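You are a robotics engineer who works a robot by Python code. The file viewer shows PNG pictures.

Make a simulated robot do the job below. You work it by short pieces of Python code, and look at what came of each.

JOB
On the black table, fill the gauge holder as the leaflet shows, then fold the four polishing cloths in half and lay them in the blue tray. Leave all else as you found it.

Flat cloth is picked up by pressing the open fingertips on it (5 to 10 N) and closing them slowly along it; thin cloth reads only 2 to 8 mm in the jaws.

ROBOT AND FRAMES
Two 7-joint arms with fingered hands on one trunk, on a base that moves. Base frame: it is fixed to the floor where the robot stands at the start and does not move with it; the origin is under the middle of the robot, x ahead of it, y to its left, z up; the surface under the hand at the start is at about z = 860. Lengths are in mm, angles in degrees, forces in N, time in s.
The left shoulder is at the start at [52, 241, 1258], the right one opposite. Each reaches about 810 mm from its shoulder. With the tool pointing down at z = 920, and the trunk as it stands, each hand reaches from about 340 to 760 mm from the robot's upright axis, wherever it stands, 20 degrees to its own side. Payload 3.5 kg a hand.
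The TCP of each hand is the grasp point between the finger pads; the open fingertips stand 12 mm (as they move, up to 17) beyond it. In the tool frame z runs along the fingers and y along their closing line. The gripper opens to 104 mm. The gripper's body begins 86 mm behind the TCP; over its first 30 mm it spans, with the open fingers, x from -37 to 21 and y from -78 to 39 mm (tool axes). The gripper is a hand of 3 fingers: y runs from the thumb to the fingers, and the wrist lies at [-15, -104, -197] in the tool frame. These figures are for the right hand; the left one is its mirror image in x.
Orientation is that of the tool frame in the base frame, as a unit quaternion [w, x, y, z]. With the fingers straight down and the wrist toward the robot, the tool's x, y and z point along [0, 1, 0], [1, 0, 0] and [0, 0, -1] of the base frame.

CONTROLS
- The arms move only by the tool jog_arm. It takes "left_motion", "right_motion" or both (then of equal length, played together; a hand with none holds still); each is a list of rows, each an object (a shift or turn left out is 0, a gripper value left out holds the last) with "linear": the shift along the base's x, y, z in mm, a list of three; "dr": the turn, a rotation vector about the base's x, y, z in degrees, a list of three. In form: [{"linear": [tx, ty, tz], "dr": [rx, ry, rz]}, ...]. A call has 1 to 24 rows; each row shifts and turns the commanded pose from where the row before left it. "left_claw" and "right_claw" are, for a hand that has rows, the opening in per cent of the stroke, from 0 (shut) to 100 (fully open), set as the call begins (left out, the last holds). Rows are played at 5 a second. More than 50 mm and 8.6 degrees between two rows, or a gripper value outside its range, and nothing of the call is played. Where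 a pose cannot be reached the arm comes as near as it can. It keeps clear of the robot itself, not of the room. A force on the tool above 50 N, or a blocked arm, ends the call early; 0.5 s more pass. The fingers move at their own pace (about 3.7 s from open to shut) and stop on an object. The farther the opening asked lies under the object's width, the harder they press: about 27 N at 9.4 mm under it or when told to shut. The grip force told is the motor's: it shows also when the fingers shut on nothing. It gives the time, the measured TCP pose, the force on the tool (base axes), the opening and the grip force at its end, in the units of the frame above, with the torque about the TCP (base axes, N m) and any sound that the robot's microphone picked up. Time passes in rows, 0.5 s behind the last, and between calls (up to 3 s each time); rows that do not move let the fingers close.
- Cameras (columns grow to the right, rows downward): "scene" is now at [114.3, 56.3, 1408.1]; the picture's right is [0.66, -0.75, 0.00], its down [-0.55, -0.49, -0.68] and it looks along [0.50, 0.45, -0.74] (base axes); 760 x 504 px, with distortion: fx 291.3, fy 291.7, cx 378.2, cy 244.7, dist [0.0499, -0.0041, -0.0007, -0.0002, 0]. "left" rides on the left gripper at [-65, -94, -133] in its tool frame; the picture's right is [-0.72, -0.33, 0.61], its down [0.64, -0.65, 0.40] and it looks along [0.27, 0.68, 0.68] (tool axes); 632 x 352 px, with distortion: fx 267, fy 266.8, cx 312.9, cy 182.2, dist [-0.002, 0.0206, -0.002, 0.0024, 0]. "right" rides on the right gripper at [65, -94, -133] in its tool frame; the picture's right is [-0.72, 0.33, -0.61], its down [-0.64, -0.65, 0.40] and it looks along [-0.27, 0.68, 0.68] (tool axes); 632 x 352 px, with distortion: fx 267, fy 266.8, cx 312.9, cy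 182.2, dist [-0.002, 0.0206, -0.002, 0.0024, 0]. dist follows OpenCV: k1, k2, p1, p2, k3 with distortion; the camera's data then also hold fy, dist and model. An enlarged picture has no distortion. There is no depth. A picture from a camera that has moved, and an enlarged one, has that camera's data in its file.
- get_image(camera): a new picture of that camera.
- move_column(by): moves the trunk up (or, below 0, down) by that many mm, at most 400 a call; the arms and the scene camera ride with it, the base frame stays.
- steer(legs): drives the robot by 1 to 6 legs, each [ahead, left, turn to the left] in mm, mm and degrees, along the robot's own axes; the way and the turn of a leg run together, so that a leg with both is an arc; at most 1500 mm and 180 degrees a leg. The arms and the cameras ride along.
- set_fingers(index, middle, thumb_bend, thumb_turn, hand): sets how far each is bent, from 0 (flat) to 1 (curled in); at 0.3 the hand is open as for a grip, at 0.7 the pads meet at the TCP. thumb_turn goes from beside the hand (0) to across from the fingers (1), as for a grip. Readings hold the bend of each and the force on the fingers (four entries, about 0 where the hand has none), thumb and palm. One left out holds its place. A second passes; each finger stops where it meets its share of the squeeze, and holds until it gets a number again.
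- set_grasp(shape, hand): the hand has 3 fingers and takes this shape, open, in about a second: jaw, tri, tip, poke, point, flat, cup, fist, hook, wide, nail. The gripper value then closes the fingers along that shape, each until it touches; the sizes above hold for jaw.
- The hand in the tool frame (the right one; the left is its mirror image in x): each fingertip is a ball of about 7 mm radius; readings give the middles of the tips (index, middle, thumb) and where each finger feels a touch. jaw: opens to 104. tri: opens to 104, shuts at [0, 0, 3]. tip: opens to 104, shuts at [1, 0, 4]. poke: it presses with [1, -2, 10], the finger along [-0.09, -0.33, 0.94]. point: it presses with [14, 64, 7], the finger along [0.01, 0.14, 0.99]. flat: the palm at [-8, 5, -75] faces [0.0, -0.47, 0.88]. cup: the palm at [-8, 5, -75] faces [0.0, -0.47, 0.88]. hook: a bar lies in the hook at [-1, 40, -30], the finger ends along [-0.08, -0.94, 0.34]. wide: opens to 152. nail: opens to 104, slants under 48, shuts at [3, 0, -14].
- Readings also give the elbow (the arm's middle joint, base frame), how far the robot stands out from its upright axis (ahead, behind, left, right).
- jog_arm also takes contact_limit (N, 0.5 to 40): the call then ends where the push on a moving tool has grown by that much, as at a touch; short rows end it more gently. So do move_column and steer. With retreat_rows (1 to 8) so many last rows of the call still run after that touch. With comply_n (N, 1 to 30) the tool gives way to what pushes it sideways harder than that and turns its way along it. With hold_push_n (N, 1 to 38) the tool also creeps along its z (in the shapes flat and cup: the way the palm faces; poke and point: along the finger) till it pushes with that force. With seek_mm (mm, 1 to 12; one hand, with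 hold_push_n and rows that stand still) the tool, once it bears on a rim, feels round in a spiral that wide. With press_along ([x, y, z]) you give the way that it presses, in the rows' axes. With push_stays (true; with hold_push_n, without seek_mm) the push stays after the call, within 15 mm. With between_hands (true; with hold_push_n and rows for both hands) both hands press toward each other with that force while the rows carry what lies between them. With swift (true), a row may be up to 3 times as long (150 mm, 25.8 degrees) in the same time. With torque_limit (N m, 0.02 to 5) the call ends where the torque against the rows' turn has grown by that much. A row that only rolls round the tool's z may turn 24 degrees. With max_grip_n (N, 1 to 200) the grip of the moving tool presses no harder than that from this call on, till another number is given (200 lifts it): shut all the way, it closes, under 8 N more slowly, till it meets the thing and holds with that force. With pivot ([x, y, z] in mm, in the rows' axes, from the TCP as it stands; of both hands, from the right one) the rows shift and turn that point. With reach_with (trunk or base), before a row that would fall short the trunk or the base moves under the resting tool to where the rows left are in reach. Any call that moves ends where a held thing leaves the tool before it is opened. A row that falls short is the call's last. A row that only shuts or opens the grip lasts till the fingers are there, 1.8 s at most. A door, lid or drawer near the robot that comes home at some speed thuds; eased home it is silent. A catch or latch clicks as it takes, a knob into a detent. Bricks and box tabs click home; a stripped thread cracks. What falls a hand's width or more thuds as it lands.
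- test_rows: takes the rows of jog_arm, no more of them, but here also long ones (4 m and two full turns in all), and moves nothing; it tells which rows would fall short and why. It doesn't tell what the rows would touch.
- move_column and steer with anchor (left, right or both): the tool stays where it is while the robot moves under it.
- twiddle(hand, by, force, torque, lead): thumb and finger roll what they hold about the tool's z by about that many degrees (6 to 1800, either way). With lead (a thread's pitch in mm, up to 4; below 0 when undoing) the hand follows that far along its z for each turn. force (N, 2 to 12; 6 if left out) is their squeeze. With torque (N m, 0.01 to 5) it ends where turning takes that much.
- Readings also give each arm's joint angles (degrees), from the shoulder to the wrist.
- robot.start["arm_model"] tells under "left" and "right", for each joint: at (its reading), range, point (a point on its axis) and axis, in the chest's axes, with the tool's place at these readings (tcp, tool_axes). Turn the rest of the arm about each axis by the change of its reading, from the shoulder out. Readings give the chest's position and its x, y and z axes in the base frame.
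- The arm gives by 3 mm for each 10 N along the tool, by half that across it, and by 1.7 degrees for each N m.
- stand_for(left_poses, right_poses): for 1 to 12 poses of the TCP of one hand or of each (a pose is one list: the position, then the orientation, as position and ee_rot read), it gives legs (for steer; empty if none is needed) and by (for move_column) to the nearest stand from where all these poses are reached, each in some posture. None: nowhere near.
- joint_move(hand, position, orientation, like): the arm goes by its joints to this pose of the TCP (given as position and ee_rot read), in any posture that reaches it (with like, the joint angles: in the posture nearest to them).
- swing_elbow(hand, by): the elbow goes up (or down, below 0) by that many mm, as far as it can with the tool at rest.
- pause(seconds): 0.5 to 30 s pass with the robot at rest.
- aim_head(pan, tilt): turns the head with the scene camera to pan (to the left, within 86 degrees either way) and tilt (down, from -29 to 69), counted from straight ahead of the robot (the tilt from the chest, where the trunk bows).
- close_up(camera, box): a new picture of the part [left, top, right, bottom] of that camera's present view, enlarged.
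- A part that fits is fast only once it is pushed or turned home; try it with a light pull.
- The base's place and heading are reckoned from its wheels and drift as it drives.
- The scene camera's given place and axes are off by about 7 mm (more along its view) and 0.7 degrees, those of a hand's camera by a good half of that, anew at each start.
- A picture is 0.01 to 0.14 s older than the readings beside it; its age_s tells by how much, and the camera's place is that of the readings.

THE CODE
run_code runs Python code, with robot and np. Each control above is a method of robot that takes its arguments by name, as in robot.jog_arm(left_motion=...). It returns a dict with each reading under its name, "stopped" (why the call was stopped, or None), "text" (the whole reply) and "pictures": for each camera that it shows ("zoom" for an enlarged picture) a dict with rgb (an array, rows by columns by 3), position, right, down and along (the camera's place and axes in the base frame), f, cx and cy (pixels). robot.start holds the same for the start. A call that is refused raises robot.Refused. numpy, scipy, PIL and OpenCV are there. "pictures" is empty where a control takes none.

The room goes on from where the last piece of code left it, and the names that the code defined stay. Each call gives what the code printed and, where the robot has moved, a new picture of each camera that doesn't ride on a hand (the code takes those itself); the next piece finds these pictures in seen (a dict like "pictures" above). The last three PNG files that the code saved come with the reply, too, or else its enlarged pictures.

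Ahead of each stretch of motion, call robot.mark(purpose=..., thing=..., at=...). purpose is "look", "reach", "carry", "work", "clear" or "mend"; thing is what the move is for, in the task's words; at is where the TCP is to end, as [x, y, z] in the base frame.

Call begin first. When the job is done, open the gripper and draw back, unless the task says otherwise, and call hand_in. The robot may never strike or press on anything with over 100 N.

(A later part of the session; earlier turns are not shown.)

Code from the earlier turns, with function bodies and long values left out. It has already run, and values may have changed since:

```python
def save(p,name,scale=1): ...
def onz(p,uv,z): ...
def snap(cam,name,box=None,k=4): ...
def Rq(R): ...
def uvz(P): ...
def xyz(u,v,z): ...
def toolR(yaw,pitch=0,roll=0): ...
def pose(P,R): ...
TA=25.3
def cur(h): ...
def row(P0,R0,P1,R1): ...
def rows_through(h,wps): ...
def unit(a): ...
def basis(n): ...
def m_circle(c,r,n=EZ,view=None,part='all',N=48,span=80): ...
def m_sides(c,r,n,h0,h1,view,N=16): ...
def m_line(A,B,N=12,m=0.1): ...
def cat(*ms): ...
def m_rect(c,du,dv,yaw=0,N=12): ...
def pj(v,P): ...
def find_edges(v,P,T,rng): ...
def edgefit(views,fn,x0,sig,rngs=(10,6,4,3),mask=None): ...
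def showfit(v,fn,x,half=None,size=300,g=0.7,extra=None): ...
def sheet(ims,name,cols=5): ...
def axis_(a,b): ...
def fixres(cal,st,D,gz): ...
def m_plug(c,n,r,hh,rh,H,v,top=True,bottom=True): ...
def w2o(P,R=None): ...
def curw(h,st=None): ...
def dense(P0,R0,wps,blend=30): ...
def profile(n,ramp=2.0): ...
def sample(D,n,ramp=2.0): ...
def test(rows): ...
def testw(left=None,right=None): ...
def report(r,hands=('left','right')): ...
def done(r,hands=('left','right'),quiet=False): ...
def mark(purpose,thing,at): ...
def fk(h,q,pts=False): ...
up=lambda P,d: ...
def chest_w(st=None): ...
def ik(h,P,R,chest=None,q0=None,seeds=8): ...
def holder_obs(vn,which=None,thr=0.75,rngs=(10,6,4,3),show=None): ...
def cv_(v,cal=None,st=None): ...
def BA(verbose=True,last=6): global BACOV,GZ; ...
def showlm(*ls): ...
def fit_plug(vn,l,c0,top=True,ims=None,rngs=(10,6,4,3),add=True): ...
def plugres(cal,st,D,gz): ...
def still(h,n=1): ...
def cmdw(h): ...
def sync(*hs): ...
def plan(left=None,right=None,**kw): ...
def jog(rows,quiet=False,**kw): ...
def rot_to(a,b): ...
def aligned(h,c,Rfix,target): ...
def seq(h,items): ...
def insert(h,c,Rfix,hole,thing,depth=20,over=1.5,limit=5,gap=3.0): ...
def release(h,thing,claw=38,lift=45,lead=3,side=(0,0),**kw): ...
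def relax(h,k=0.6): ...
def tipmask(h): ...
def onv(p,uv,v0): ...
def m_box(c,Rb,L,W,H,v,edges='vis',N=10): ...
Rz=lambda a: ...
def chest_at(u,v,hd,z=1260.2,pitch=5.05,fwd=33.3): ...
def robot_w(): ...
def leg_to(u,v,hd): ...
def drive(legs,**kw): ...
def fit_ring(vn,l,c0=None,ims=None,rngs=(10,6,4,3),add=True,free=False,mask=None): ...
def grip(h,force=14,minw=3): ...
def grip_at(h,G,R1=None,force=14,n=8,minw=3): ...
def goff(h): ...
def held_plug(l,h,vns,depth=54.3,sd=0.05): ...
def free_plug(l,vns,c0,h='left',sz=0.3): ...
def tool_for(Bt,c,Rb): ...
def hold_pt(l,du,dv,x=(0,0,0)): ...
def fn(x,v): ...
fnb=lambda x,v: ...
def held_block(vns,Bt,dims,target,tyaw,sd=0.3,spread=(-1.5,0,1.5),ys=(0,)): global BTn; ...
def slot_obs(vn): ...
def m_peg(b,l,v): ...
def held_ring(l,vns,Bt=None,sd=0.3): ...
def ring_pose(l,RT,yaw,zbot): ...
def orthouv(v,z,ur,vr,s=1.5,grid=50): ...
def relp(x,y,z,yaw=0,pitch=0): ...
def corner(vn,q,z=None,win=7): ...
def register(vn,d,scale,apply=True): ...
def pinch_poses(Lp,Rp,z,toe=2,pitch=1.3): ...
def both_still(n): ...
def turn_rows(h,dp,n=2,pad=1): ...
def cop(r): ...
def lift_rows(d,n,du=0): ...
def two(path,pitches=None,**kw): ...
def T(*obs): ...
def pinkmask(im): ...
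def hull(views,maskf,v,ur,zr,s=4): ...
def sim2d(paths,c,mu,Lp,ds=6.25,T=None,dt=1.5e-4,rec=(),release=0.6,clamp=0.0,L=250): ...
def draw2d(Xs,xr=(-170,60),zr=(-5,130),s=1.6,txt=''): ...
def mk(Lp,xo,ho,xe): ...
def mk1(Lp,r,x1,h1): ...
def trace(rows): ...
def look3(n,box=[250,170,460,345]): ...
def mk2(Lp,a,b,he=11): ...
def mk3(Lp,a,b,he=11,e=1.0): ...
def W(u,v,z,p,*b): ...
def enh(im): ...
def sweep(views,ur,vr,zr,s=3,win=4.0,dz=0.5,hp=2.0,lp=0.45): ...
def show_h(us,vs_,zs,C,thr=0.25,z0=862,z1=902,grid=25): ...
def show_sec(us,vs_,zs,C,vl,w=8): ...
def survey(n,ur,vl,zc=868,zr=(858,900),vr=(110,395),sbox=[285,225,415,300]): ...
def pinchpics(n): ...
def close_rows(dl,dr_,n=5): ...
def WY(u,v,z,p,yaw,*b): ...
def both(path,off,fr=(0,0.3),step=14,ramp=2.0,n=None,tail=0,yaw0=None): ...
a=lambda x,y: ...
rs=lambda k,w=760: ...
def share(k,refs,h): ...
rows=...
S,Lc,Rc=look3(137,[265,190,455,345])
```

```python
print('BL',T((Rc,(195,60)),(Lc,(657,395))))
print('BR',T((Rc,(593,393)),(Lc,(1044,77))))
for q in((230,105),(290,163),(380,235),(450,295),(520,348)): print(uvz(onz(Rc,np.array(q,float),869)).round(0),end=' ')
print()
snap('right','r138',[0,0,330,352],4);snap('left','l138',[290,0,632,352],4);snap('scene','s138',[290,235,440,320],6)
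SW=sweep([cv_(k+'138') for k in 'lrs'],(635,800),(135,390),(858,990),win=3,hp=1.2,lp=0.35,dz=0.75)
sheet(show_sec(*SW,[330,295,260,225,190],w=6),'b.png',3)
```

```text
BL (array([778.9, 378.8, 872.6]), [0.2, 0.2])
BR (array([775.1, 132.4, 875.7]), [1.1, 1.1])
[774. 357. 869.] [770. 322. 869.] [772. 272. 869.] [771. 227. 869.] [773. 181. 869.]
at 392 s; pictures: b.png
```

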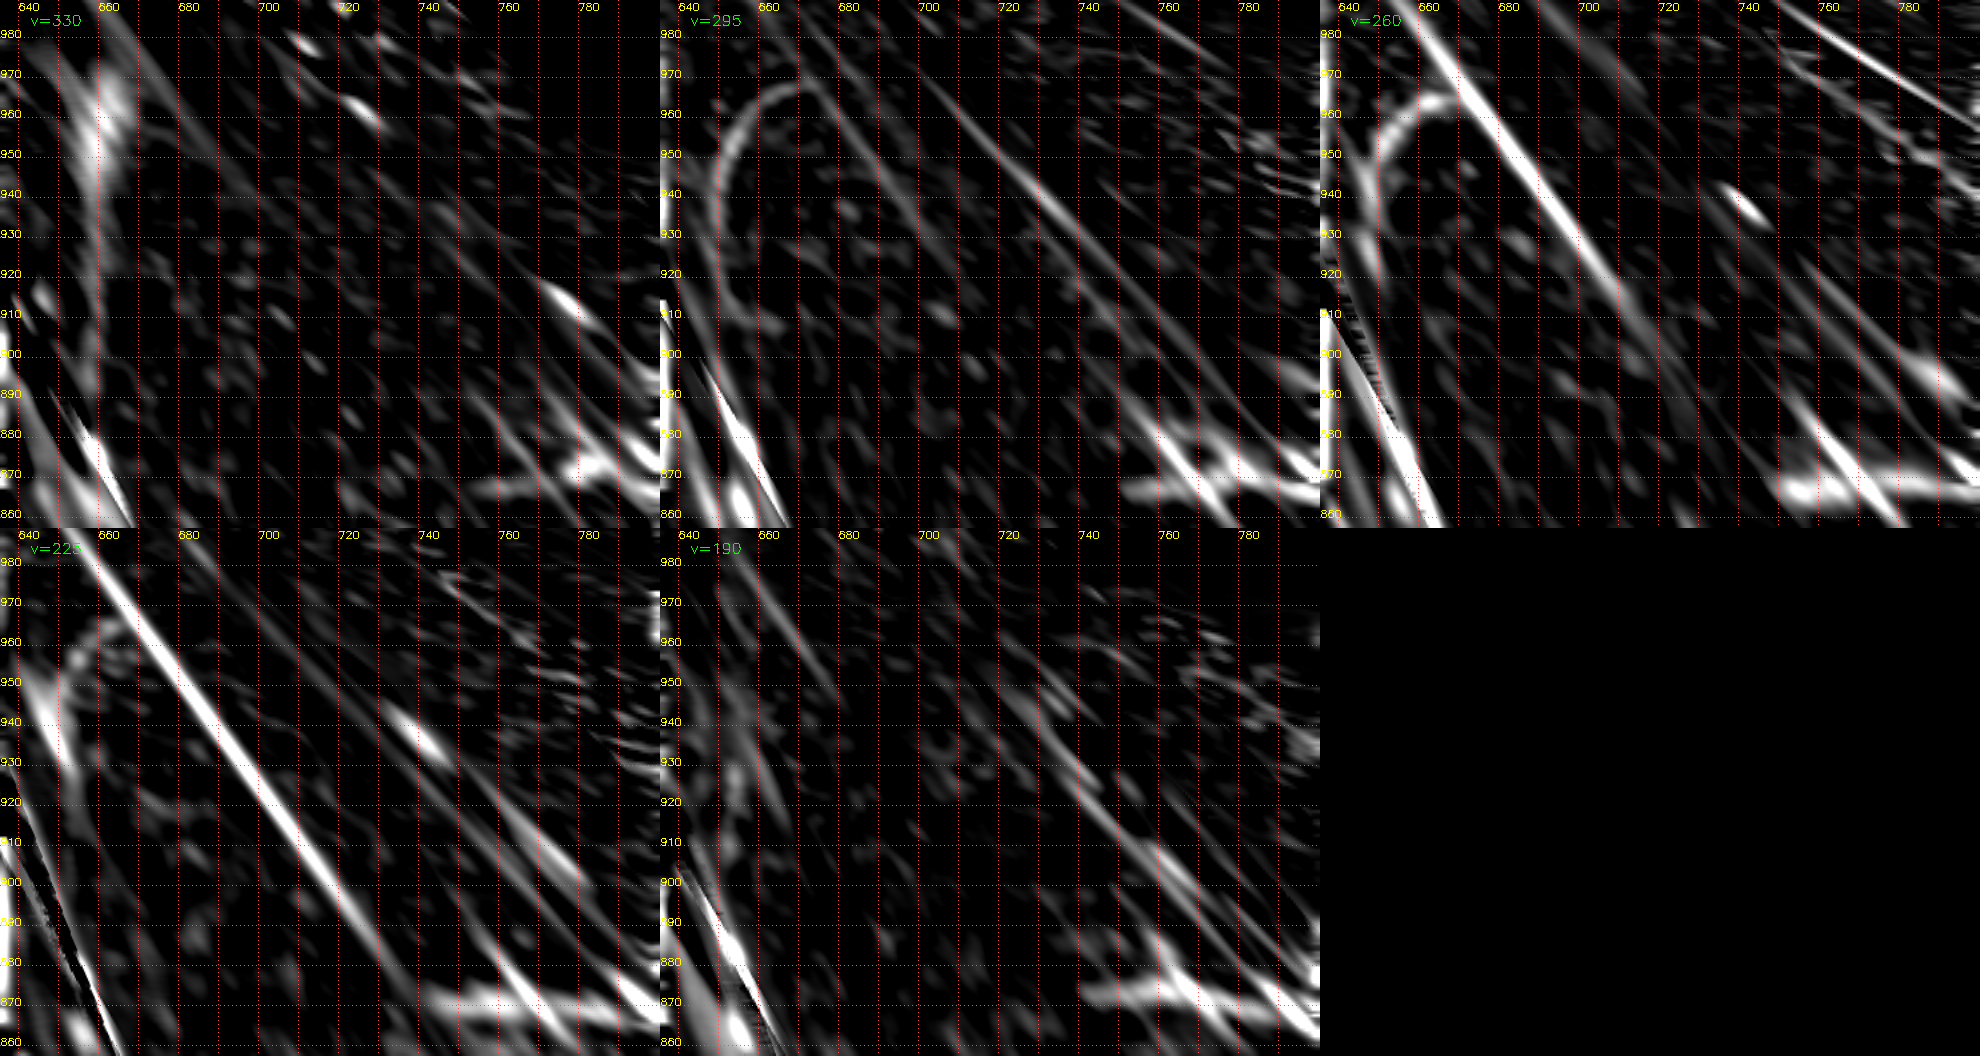

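```python
rows=both([(708,357,953,8,20),(746,357,927,14,12),(767,357,910,15,5),(759,357,884,10)],(-13,-204,3),fr=(0,0.7),step=9,ramp=2.5)
trace(rows);print(len(rows['left_motion']),test(rows))
```

```text
[(670, 979, -3, -11, 203), (675, 975, -3, -11, 203), (683, 970, -4, -10, 203), (690, 965, -5, -9, 203), (697, 960, -6, -7, 203), (705, 955, -7, -6, 204), (712, 950, -8, -4, 204), (719, 945, -9, -2, 204), (727, 940, -10, -1, 204), (734, 935, -12, 1, 204), (741, 930, -12, 2, 204), (748, 925, -13, 3, 204), (755, 920, -13, 3, 204), (762, 914, -13, 3, 204), (766, 908, -13, 3, 204), (764, 900, -13, 3, 204), (761, 892, -13, 3, 204), (760, 886, -13, 3, 204), (759, 884, -13, 3, 204)]
19 every row is in reach
at 392 s; pictures: scene
```

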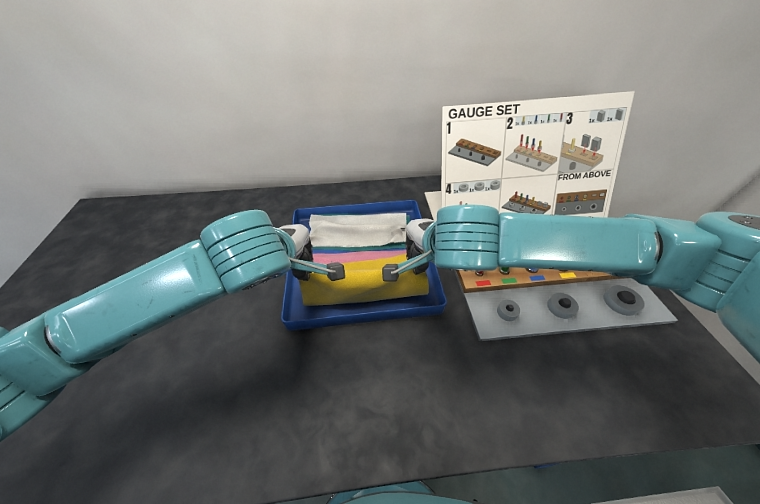

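```python
mark('work','yellow polishing cloth',xyz(759,357,884))
r=jog(rows)
S,Lc,Rc=look3(139,[265,190,455,345])
```

```text
t 396.6 stopped: None
  left P [532.9 647.4 883.8] uvz [758.5 357.6 883.8] yaw/pitch/roll [25.4  9.6  0. ] F [-0.1, -0.2, 1.0] w 4.0 grip 15.4 ff [0.1, 0.1, 0.0, 0.1, 0.1, 0.0]
     q [52.5, 24.1, -71.1, 94.2, 8.9, -71.3, 69.3] elbow [167.0, 750.0, 1072.0]
  right P [608.2 458.  887.5] uvz [745.6 154.1 887.5] yaw/pitch/roll [25.3 10.3  0.3] F [-1.1, 0.1, 0.9] w 5.6 grip 15.7 ff [0.1, 0.1, 0.0, 0.1, 0.0, 0.1]
     q [61.9, 33.2, -85.3, 101.6, 12.8, -70.1, 82.1] elbow [488.0, 105.0, 1114.0]
  extra {"left joints allow a turn about the tool's z of": [60.0, -110.0], "right joints allow a turn about the tool's z of": [140.0, -60.0]}
at 397 s; pictures: scene, a.png, b.png, c.png
```

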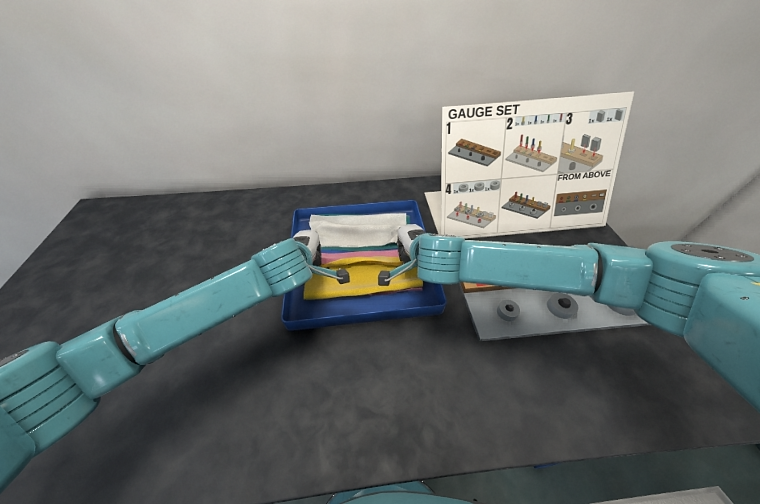

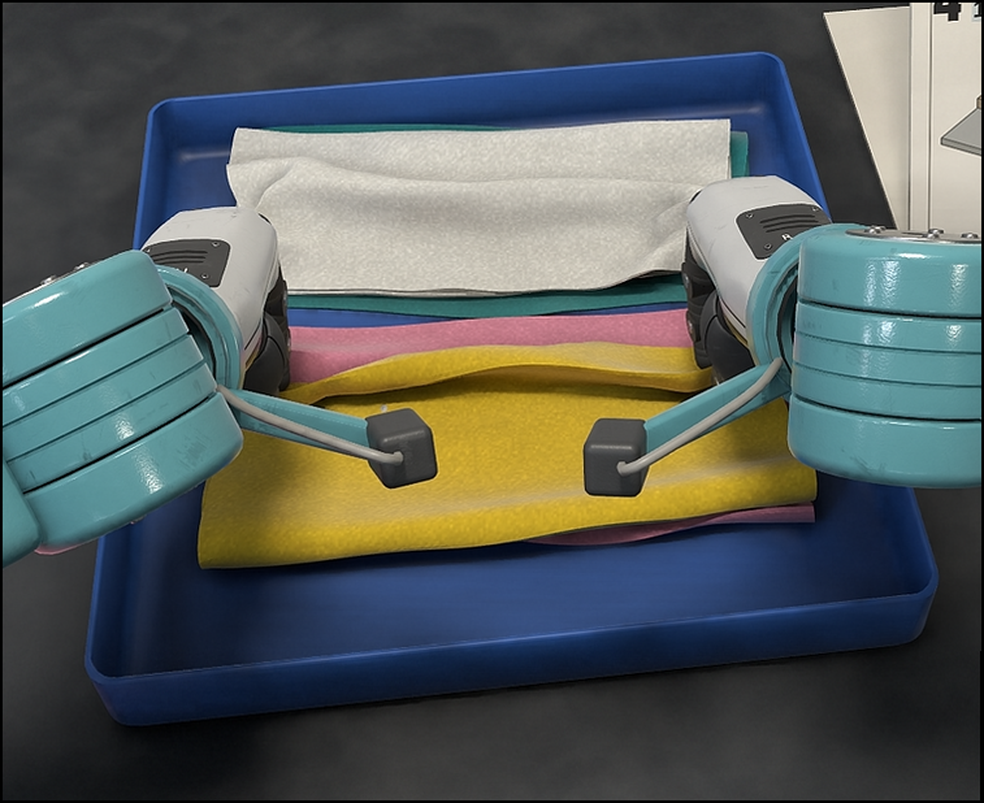

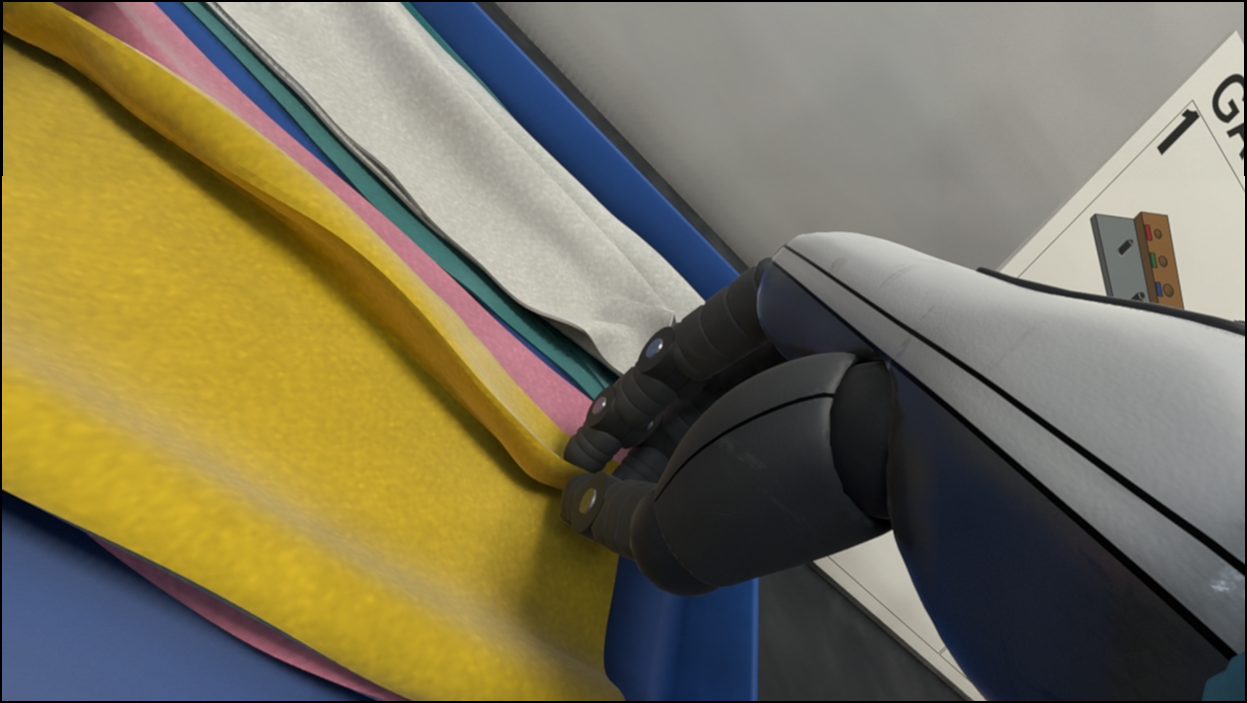

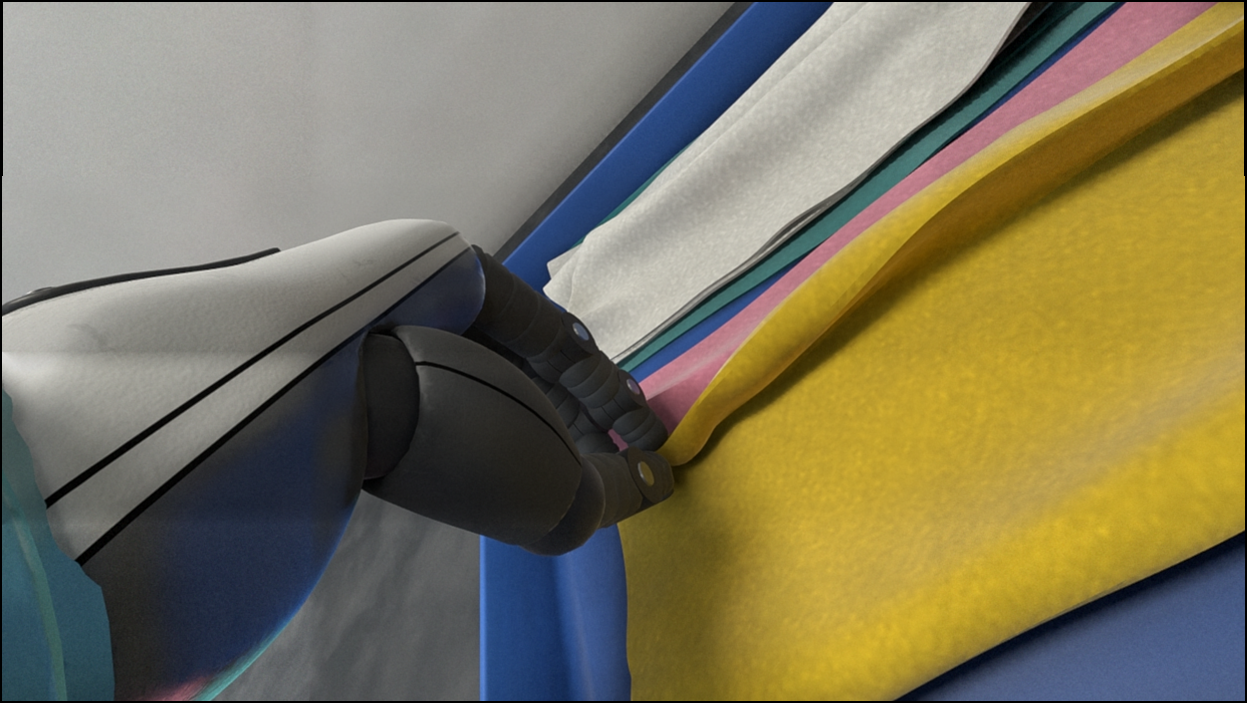

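```python
survey(140,(650,810),[335,310,285,260,235,210,190,175],zc=872,zr=(858,910),sbox=[290,235,440,320])
```

```text
at 397 s; pictures: b.png, a.png
```

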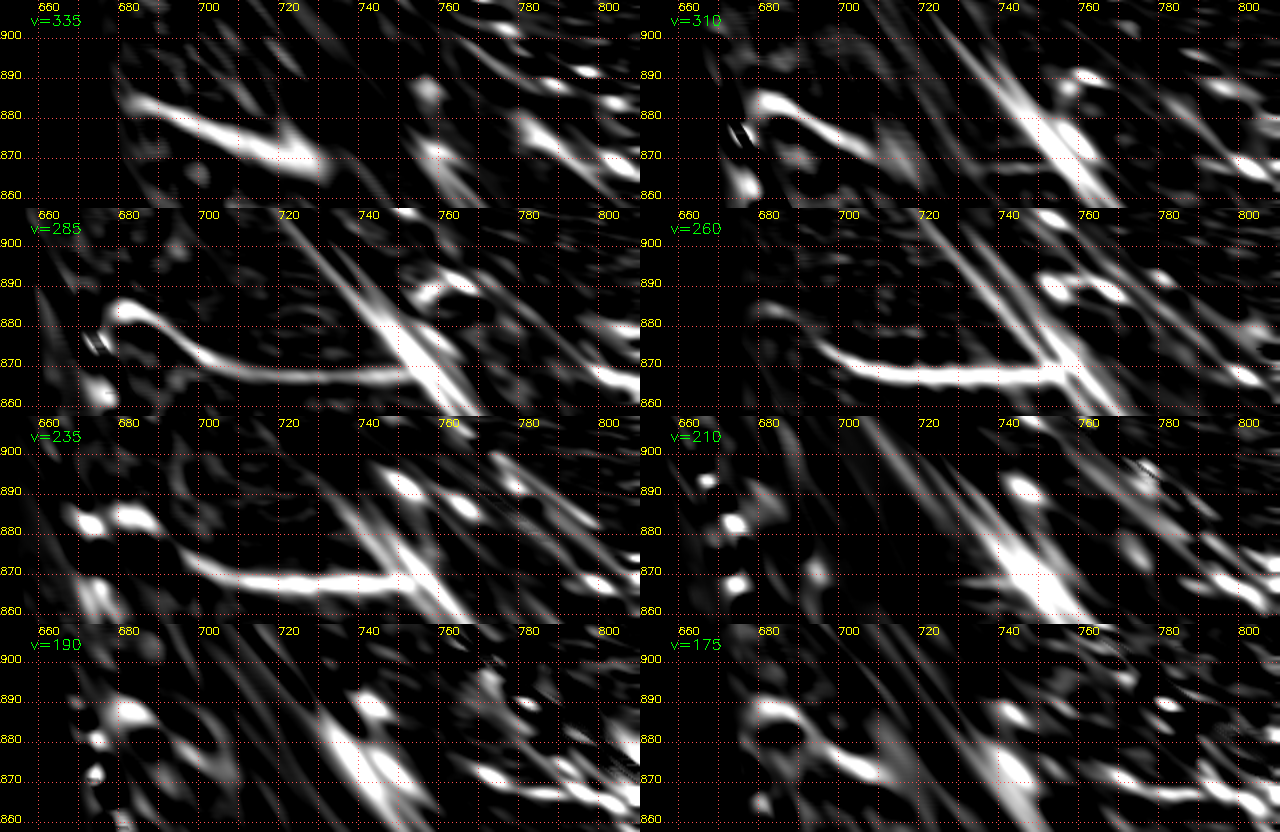

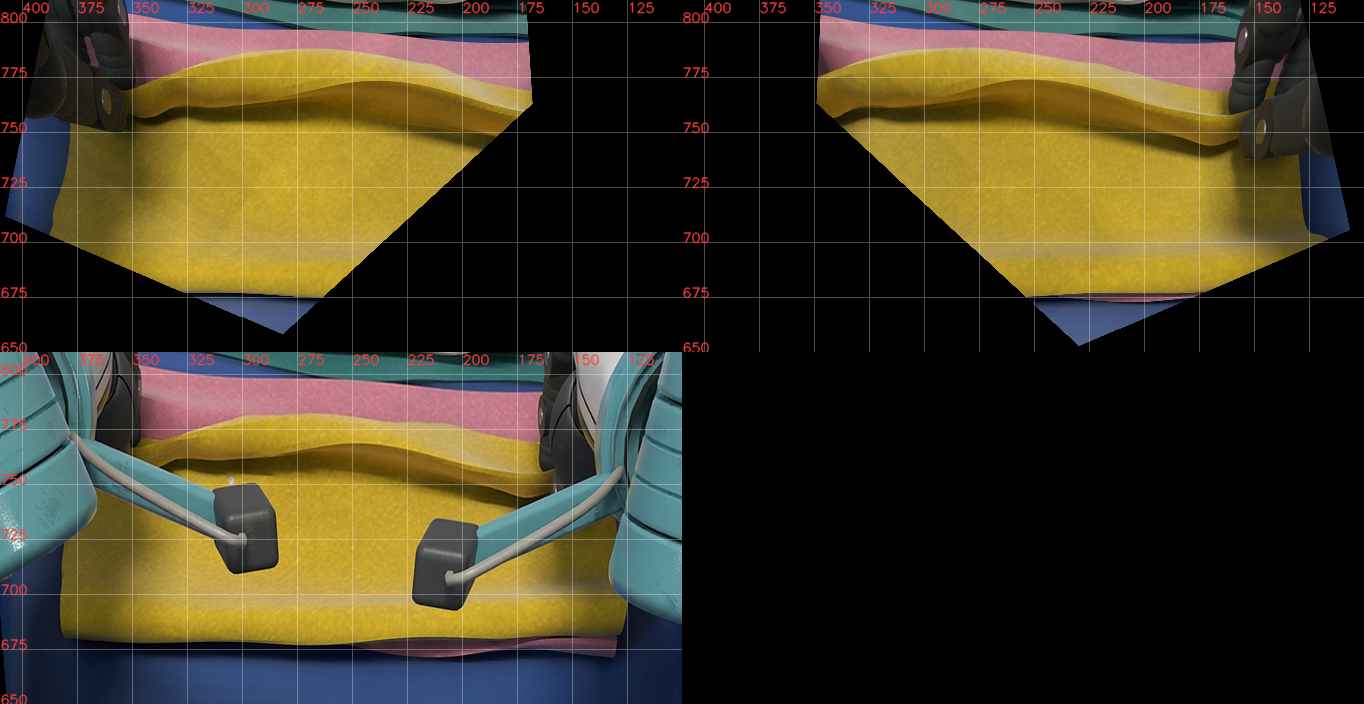

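```python
snap('left','l141',[320,20,600,250],4);snap('right','r141',[60,30,340,260],4);snap('scene','s141',[315,245,410,285],6)
save(cv_('l141'),'a.png',1);save(cv_('r141'),'b.png',1);save(cv_('s141'),'c.png',2)
```

```text
at 397 s; pictures: a.png, b.png, c.png
```

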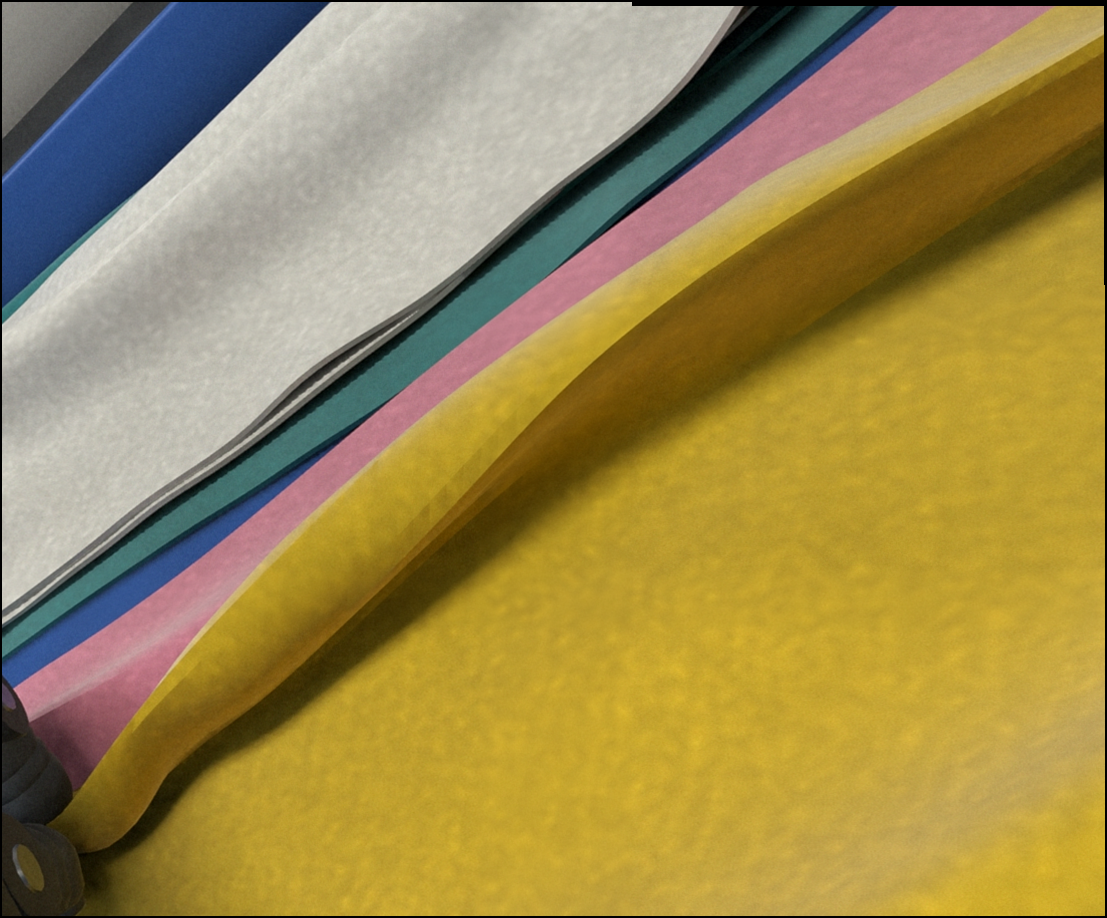

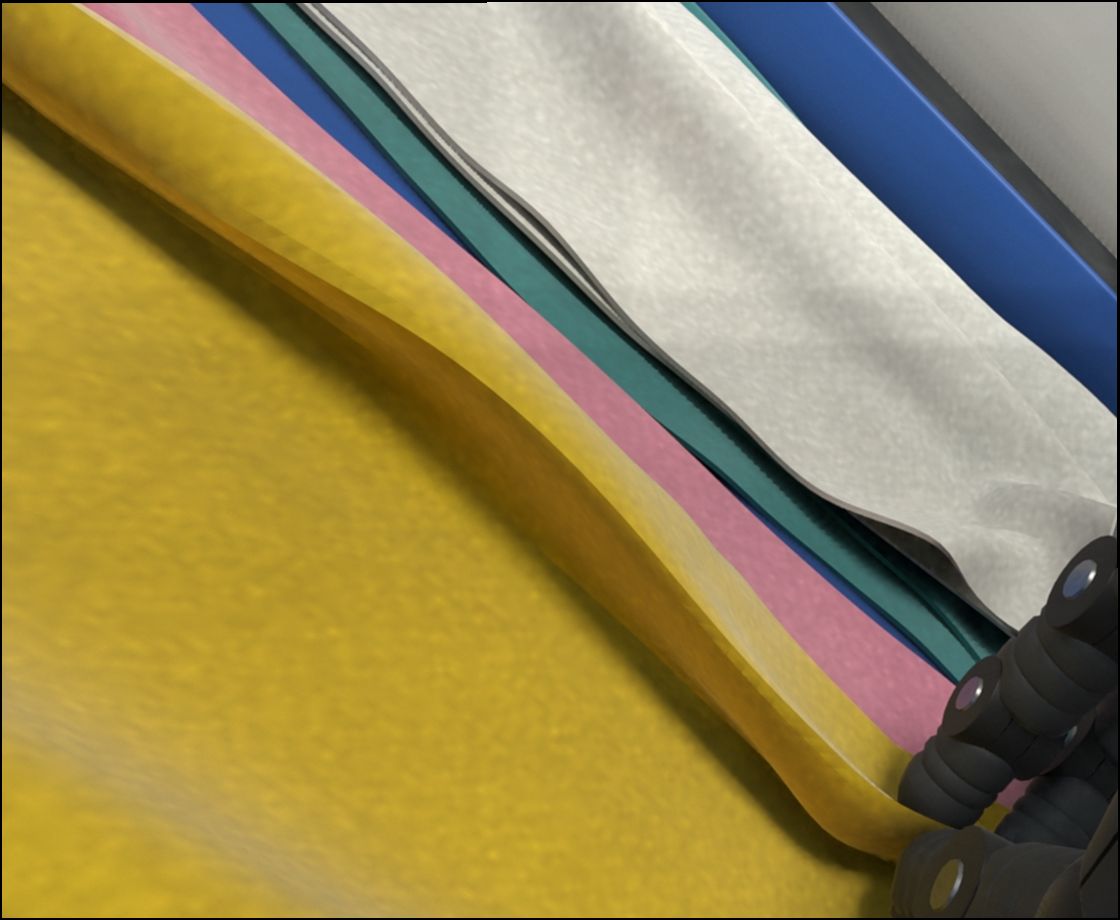

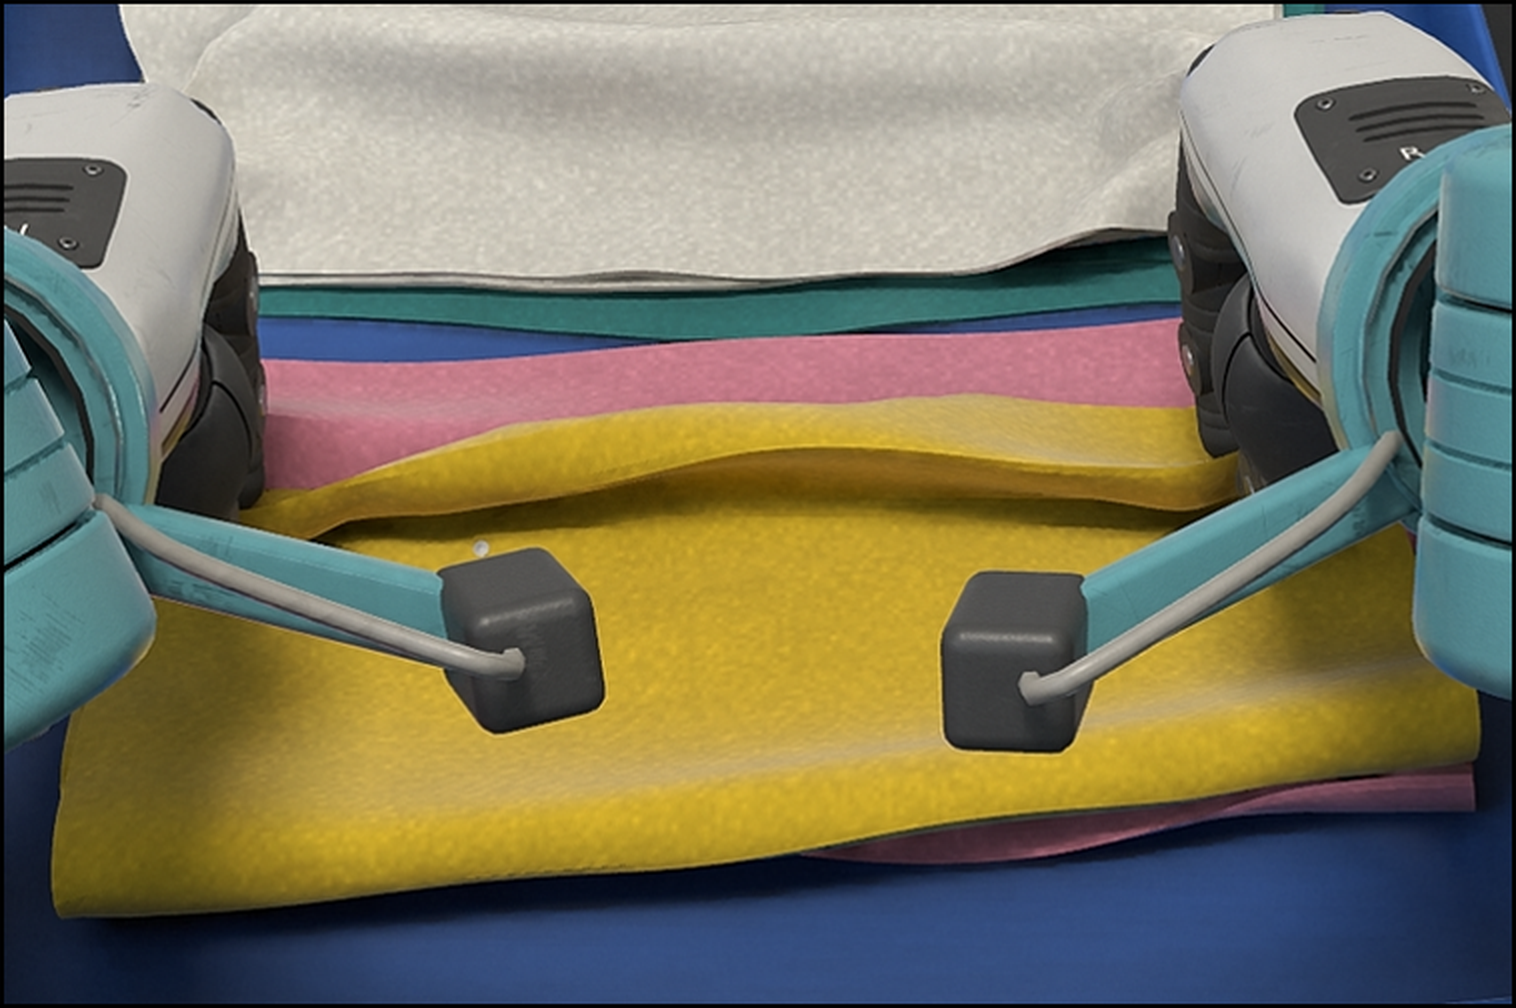

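```python
rows=both([(750,357,916,8,15),(713,357,958,5,25),(667,357,975,2)],(-4,-205,-10),fr=(0.1,0.9),step=14,ramp=2.5)
trace(rows);print(len(rows['left_motion']),test(rows))
mark('mend','yellow polishing cloth',xyz(667,357,975))
r=jog(rows)
S,Lc,Rc=look3(142,[265,190,455,345])
```

```text
[(758, 888, -13, 3, 204), (755, 897, -13, 3, 204), (751, 910, -13, 2, 204), (744, 922, -12, 1, 204), (735, 933, -10, -1, 205), (726, 943, -8, -4, 205), (716, 952, -7, -6, 205), (705, 959, -5, -8, 205), (693, 965, -4, -9, 205), (680, 970, -4, -10, 205), (671, 974, -4, -10, 205), (667, 975, -4, -10, 205)]
12 every row is in reach
t 399.4 stopped: None
  left P [449.9 608.2 974.1] uvz [666.6 357.6 974.1] yaw/pitch/roll [25.3  2.   0.2] F [0.0, -0.5, -0.2] w 4.0 grip 14.9 ff [0.0, 0.0, 0.0, 0.1, 0.1, 0.1]
     q [57.1, 28.7, -67.2, 120.0, 23.2, -97.1, 70.8] elbow [164.0, 775.0, 1097.0]
  right P [534.5 421.  964.9] uvz [663.2 152.2 964.9] yaw/pitch/roll [25.5  2.2  0. ] F [-0.1, 0.1, 0.1] w 5.6 grip 15.3 ff [0.1, 0.0, 0.1, 0.1, 0.0, 0.0]
     q [67.8, 38.7, -81.2, 123.8, 28.9, -89.2, 81.9] elbow [500.0, 83.0, 1147.0]
  extra {"left joints allow a turn about the tool's z of": [230.0, -90.0], "right joints allow a turn about the tool's z of": [90.0, -240.0]}
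at 403 s; pictures: scene, a.png, b.png, c.png
```

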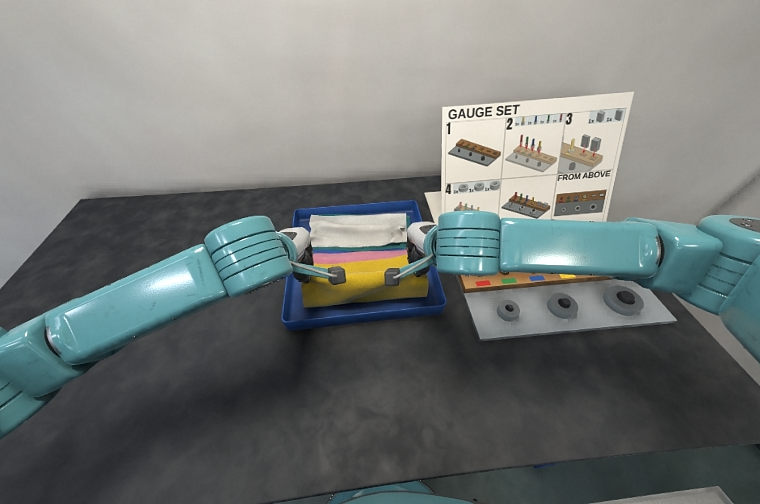

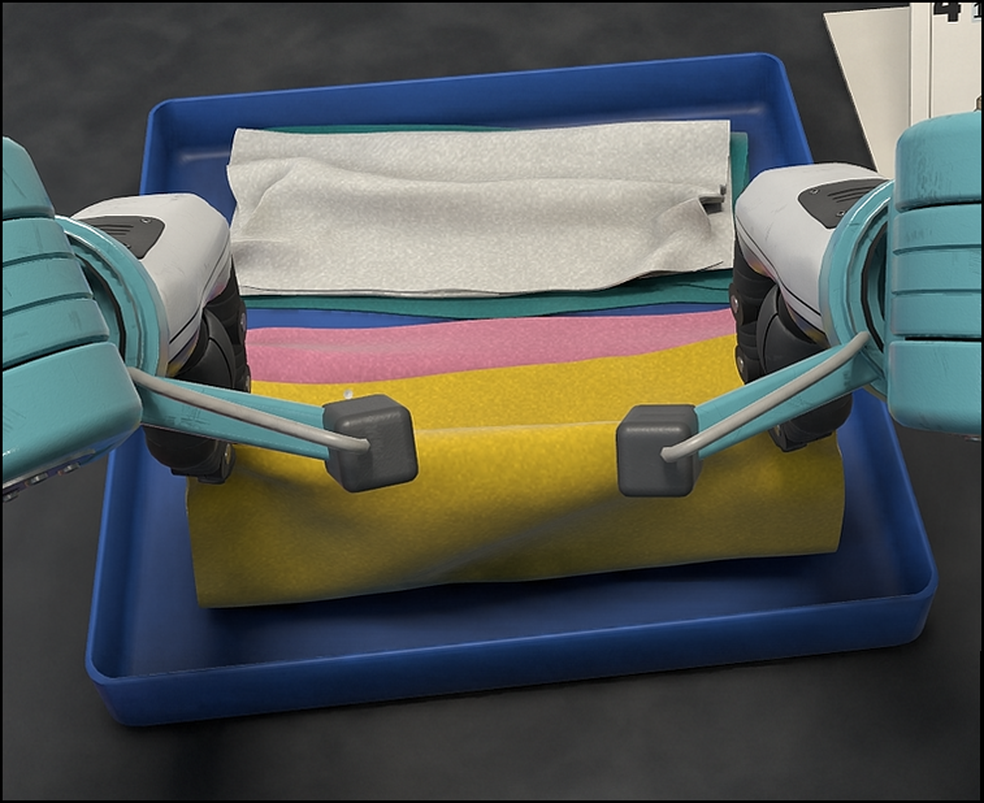

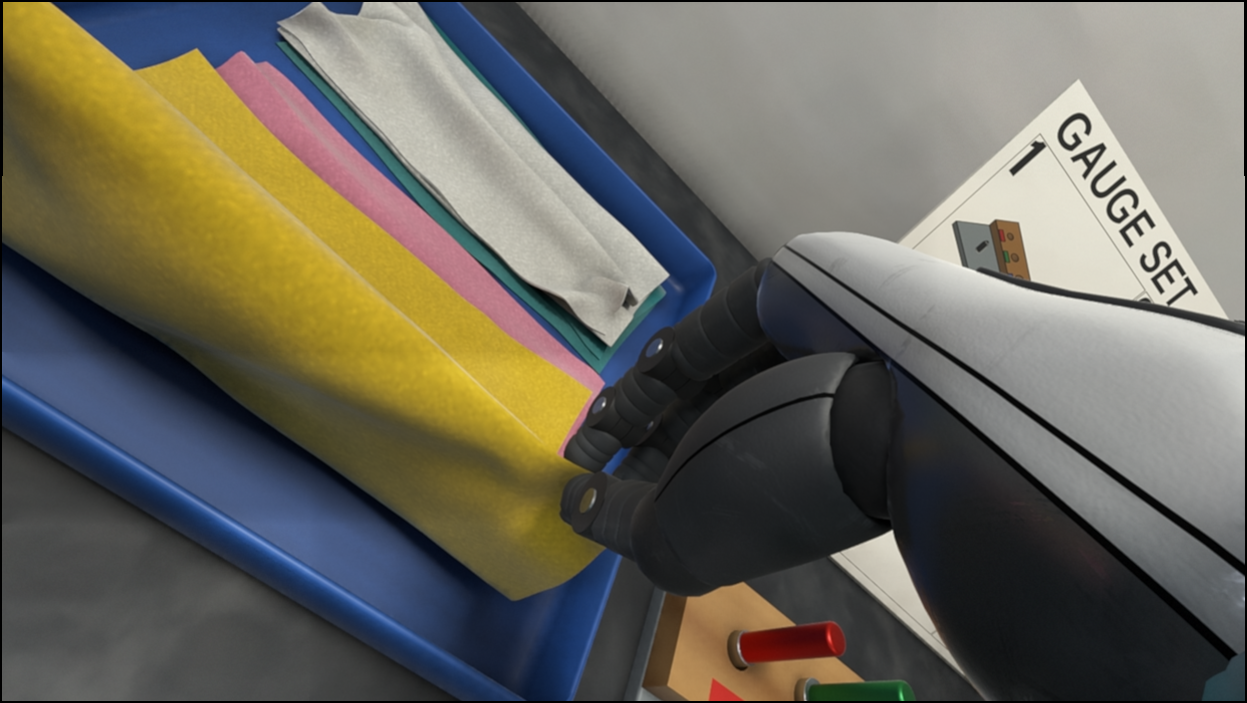

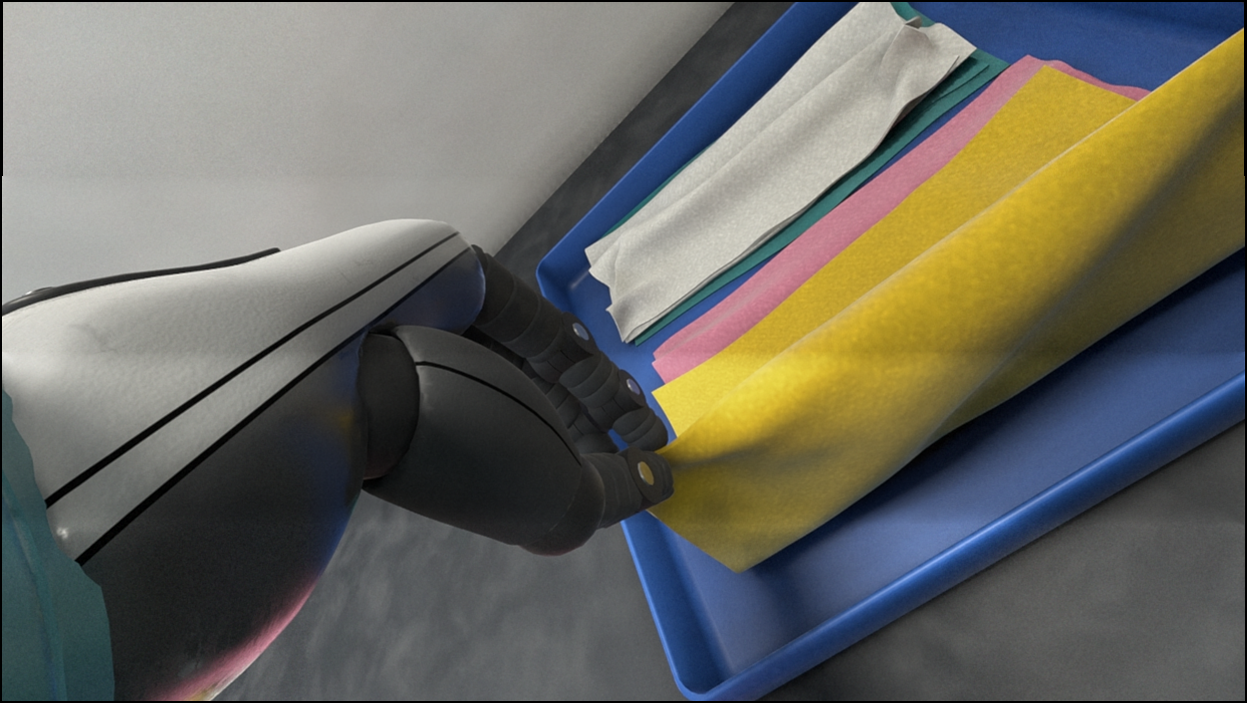

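```python
print('BL',T((Rc,(197,48)),(Lc,(651,392))));print('BR',T((Rc,(592,391)),(Lc,(1046,65))))
rows=both([(703,357,940,5,20),(732,357,912,8,10),(744,357,899,8,5),(746,357,884,5)],(-11,-205,2),fr=(0,0.8),step=9,ramp=2.5)
trace(rows);print(len(rows['left_motion']),test(rows))
mark('work','yellow polishing cloth',xyz(746,357,884))
r=jog(rows)
S,Lc,Rc=look3(143,[265,190,455,345])
```

```text
BL (array([782. , 381.6, 869.8]), [0.1, 0.1])
BR (array([772.5, 133.1, 876. ]), [0.2, 0.2])
[(669, 973, -4, -10, 205), (673, 969, -4, -10, 205), (680, 962, -5, -9, 205), (686, 956, -5, -8, 205), (693, 950, -6, -7, 205), (699, 944, -7, -5, 205), (706, 937, -8, -3, 205), (712, 931, -9, -2, 205), (719, 925, -10, 0, 205), (725, 919, -10, 1, 205), (731, 912, -11, 2, 205), (738, 906, -11, 2, 205), (743, 899, -11, 2, 205), (745, 892, -11, 2, 205), (746, 886, -11, 2, 205), (746, 884, -11, 2, 205)]
16 every row is in reach
t 409.7 stopped: None
  left P [521.5 641.8 883.7] uvz [745.7 357.4 883.7] yaw/pitch/roll [25.3  5.   0.2] F [-0.3, -1.1, 0.7] w 4.0 grip 14.6 ff [0.0, 0.0, 0.0, 0.1, 0.0, 0.0]
     q [53.9, 24.2, -71.3, 95.0, 14.6, -74.1, 67.8] elbow [171.0, 753.0, 1077.0]
  right P [598.7 451.9 886.5] uvz [734.4 152.7 886.5] yaw/pitch/roll [25.3  5.3 -0.2] F [0.0, -0.6, 1.4] w 5.6 grip 15.2 ff [0.0, 0.0, 0.1, 0.0, 0.0, 0.1]
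     q [63.3, 33.3, -85.0, 101.8, 19.7, -71.6, 79.3] elbow [491.0, 106.0, 1120.0]
  extra {"left joints allow a turn about the tool's z of": [130.0, -110.0], "right joints allow a turn about the tool's z of": [130.0, -50.0]}
at 410 s; pictures: scene, a.png, b.png, c.png
```

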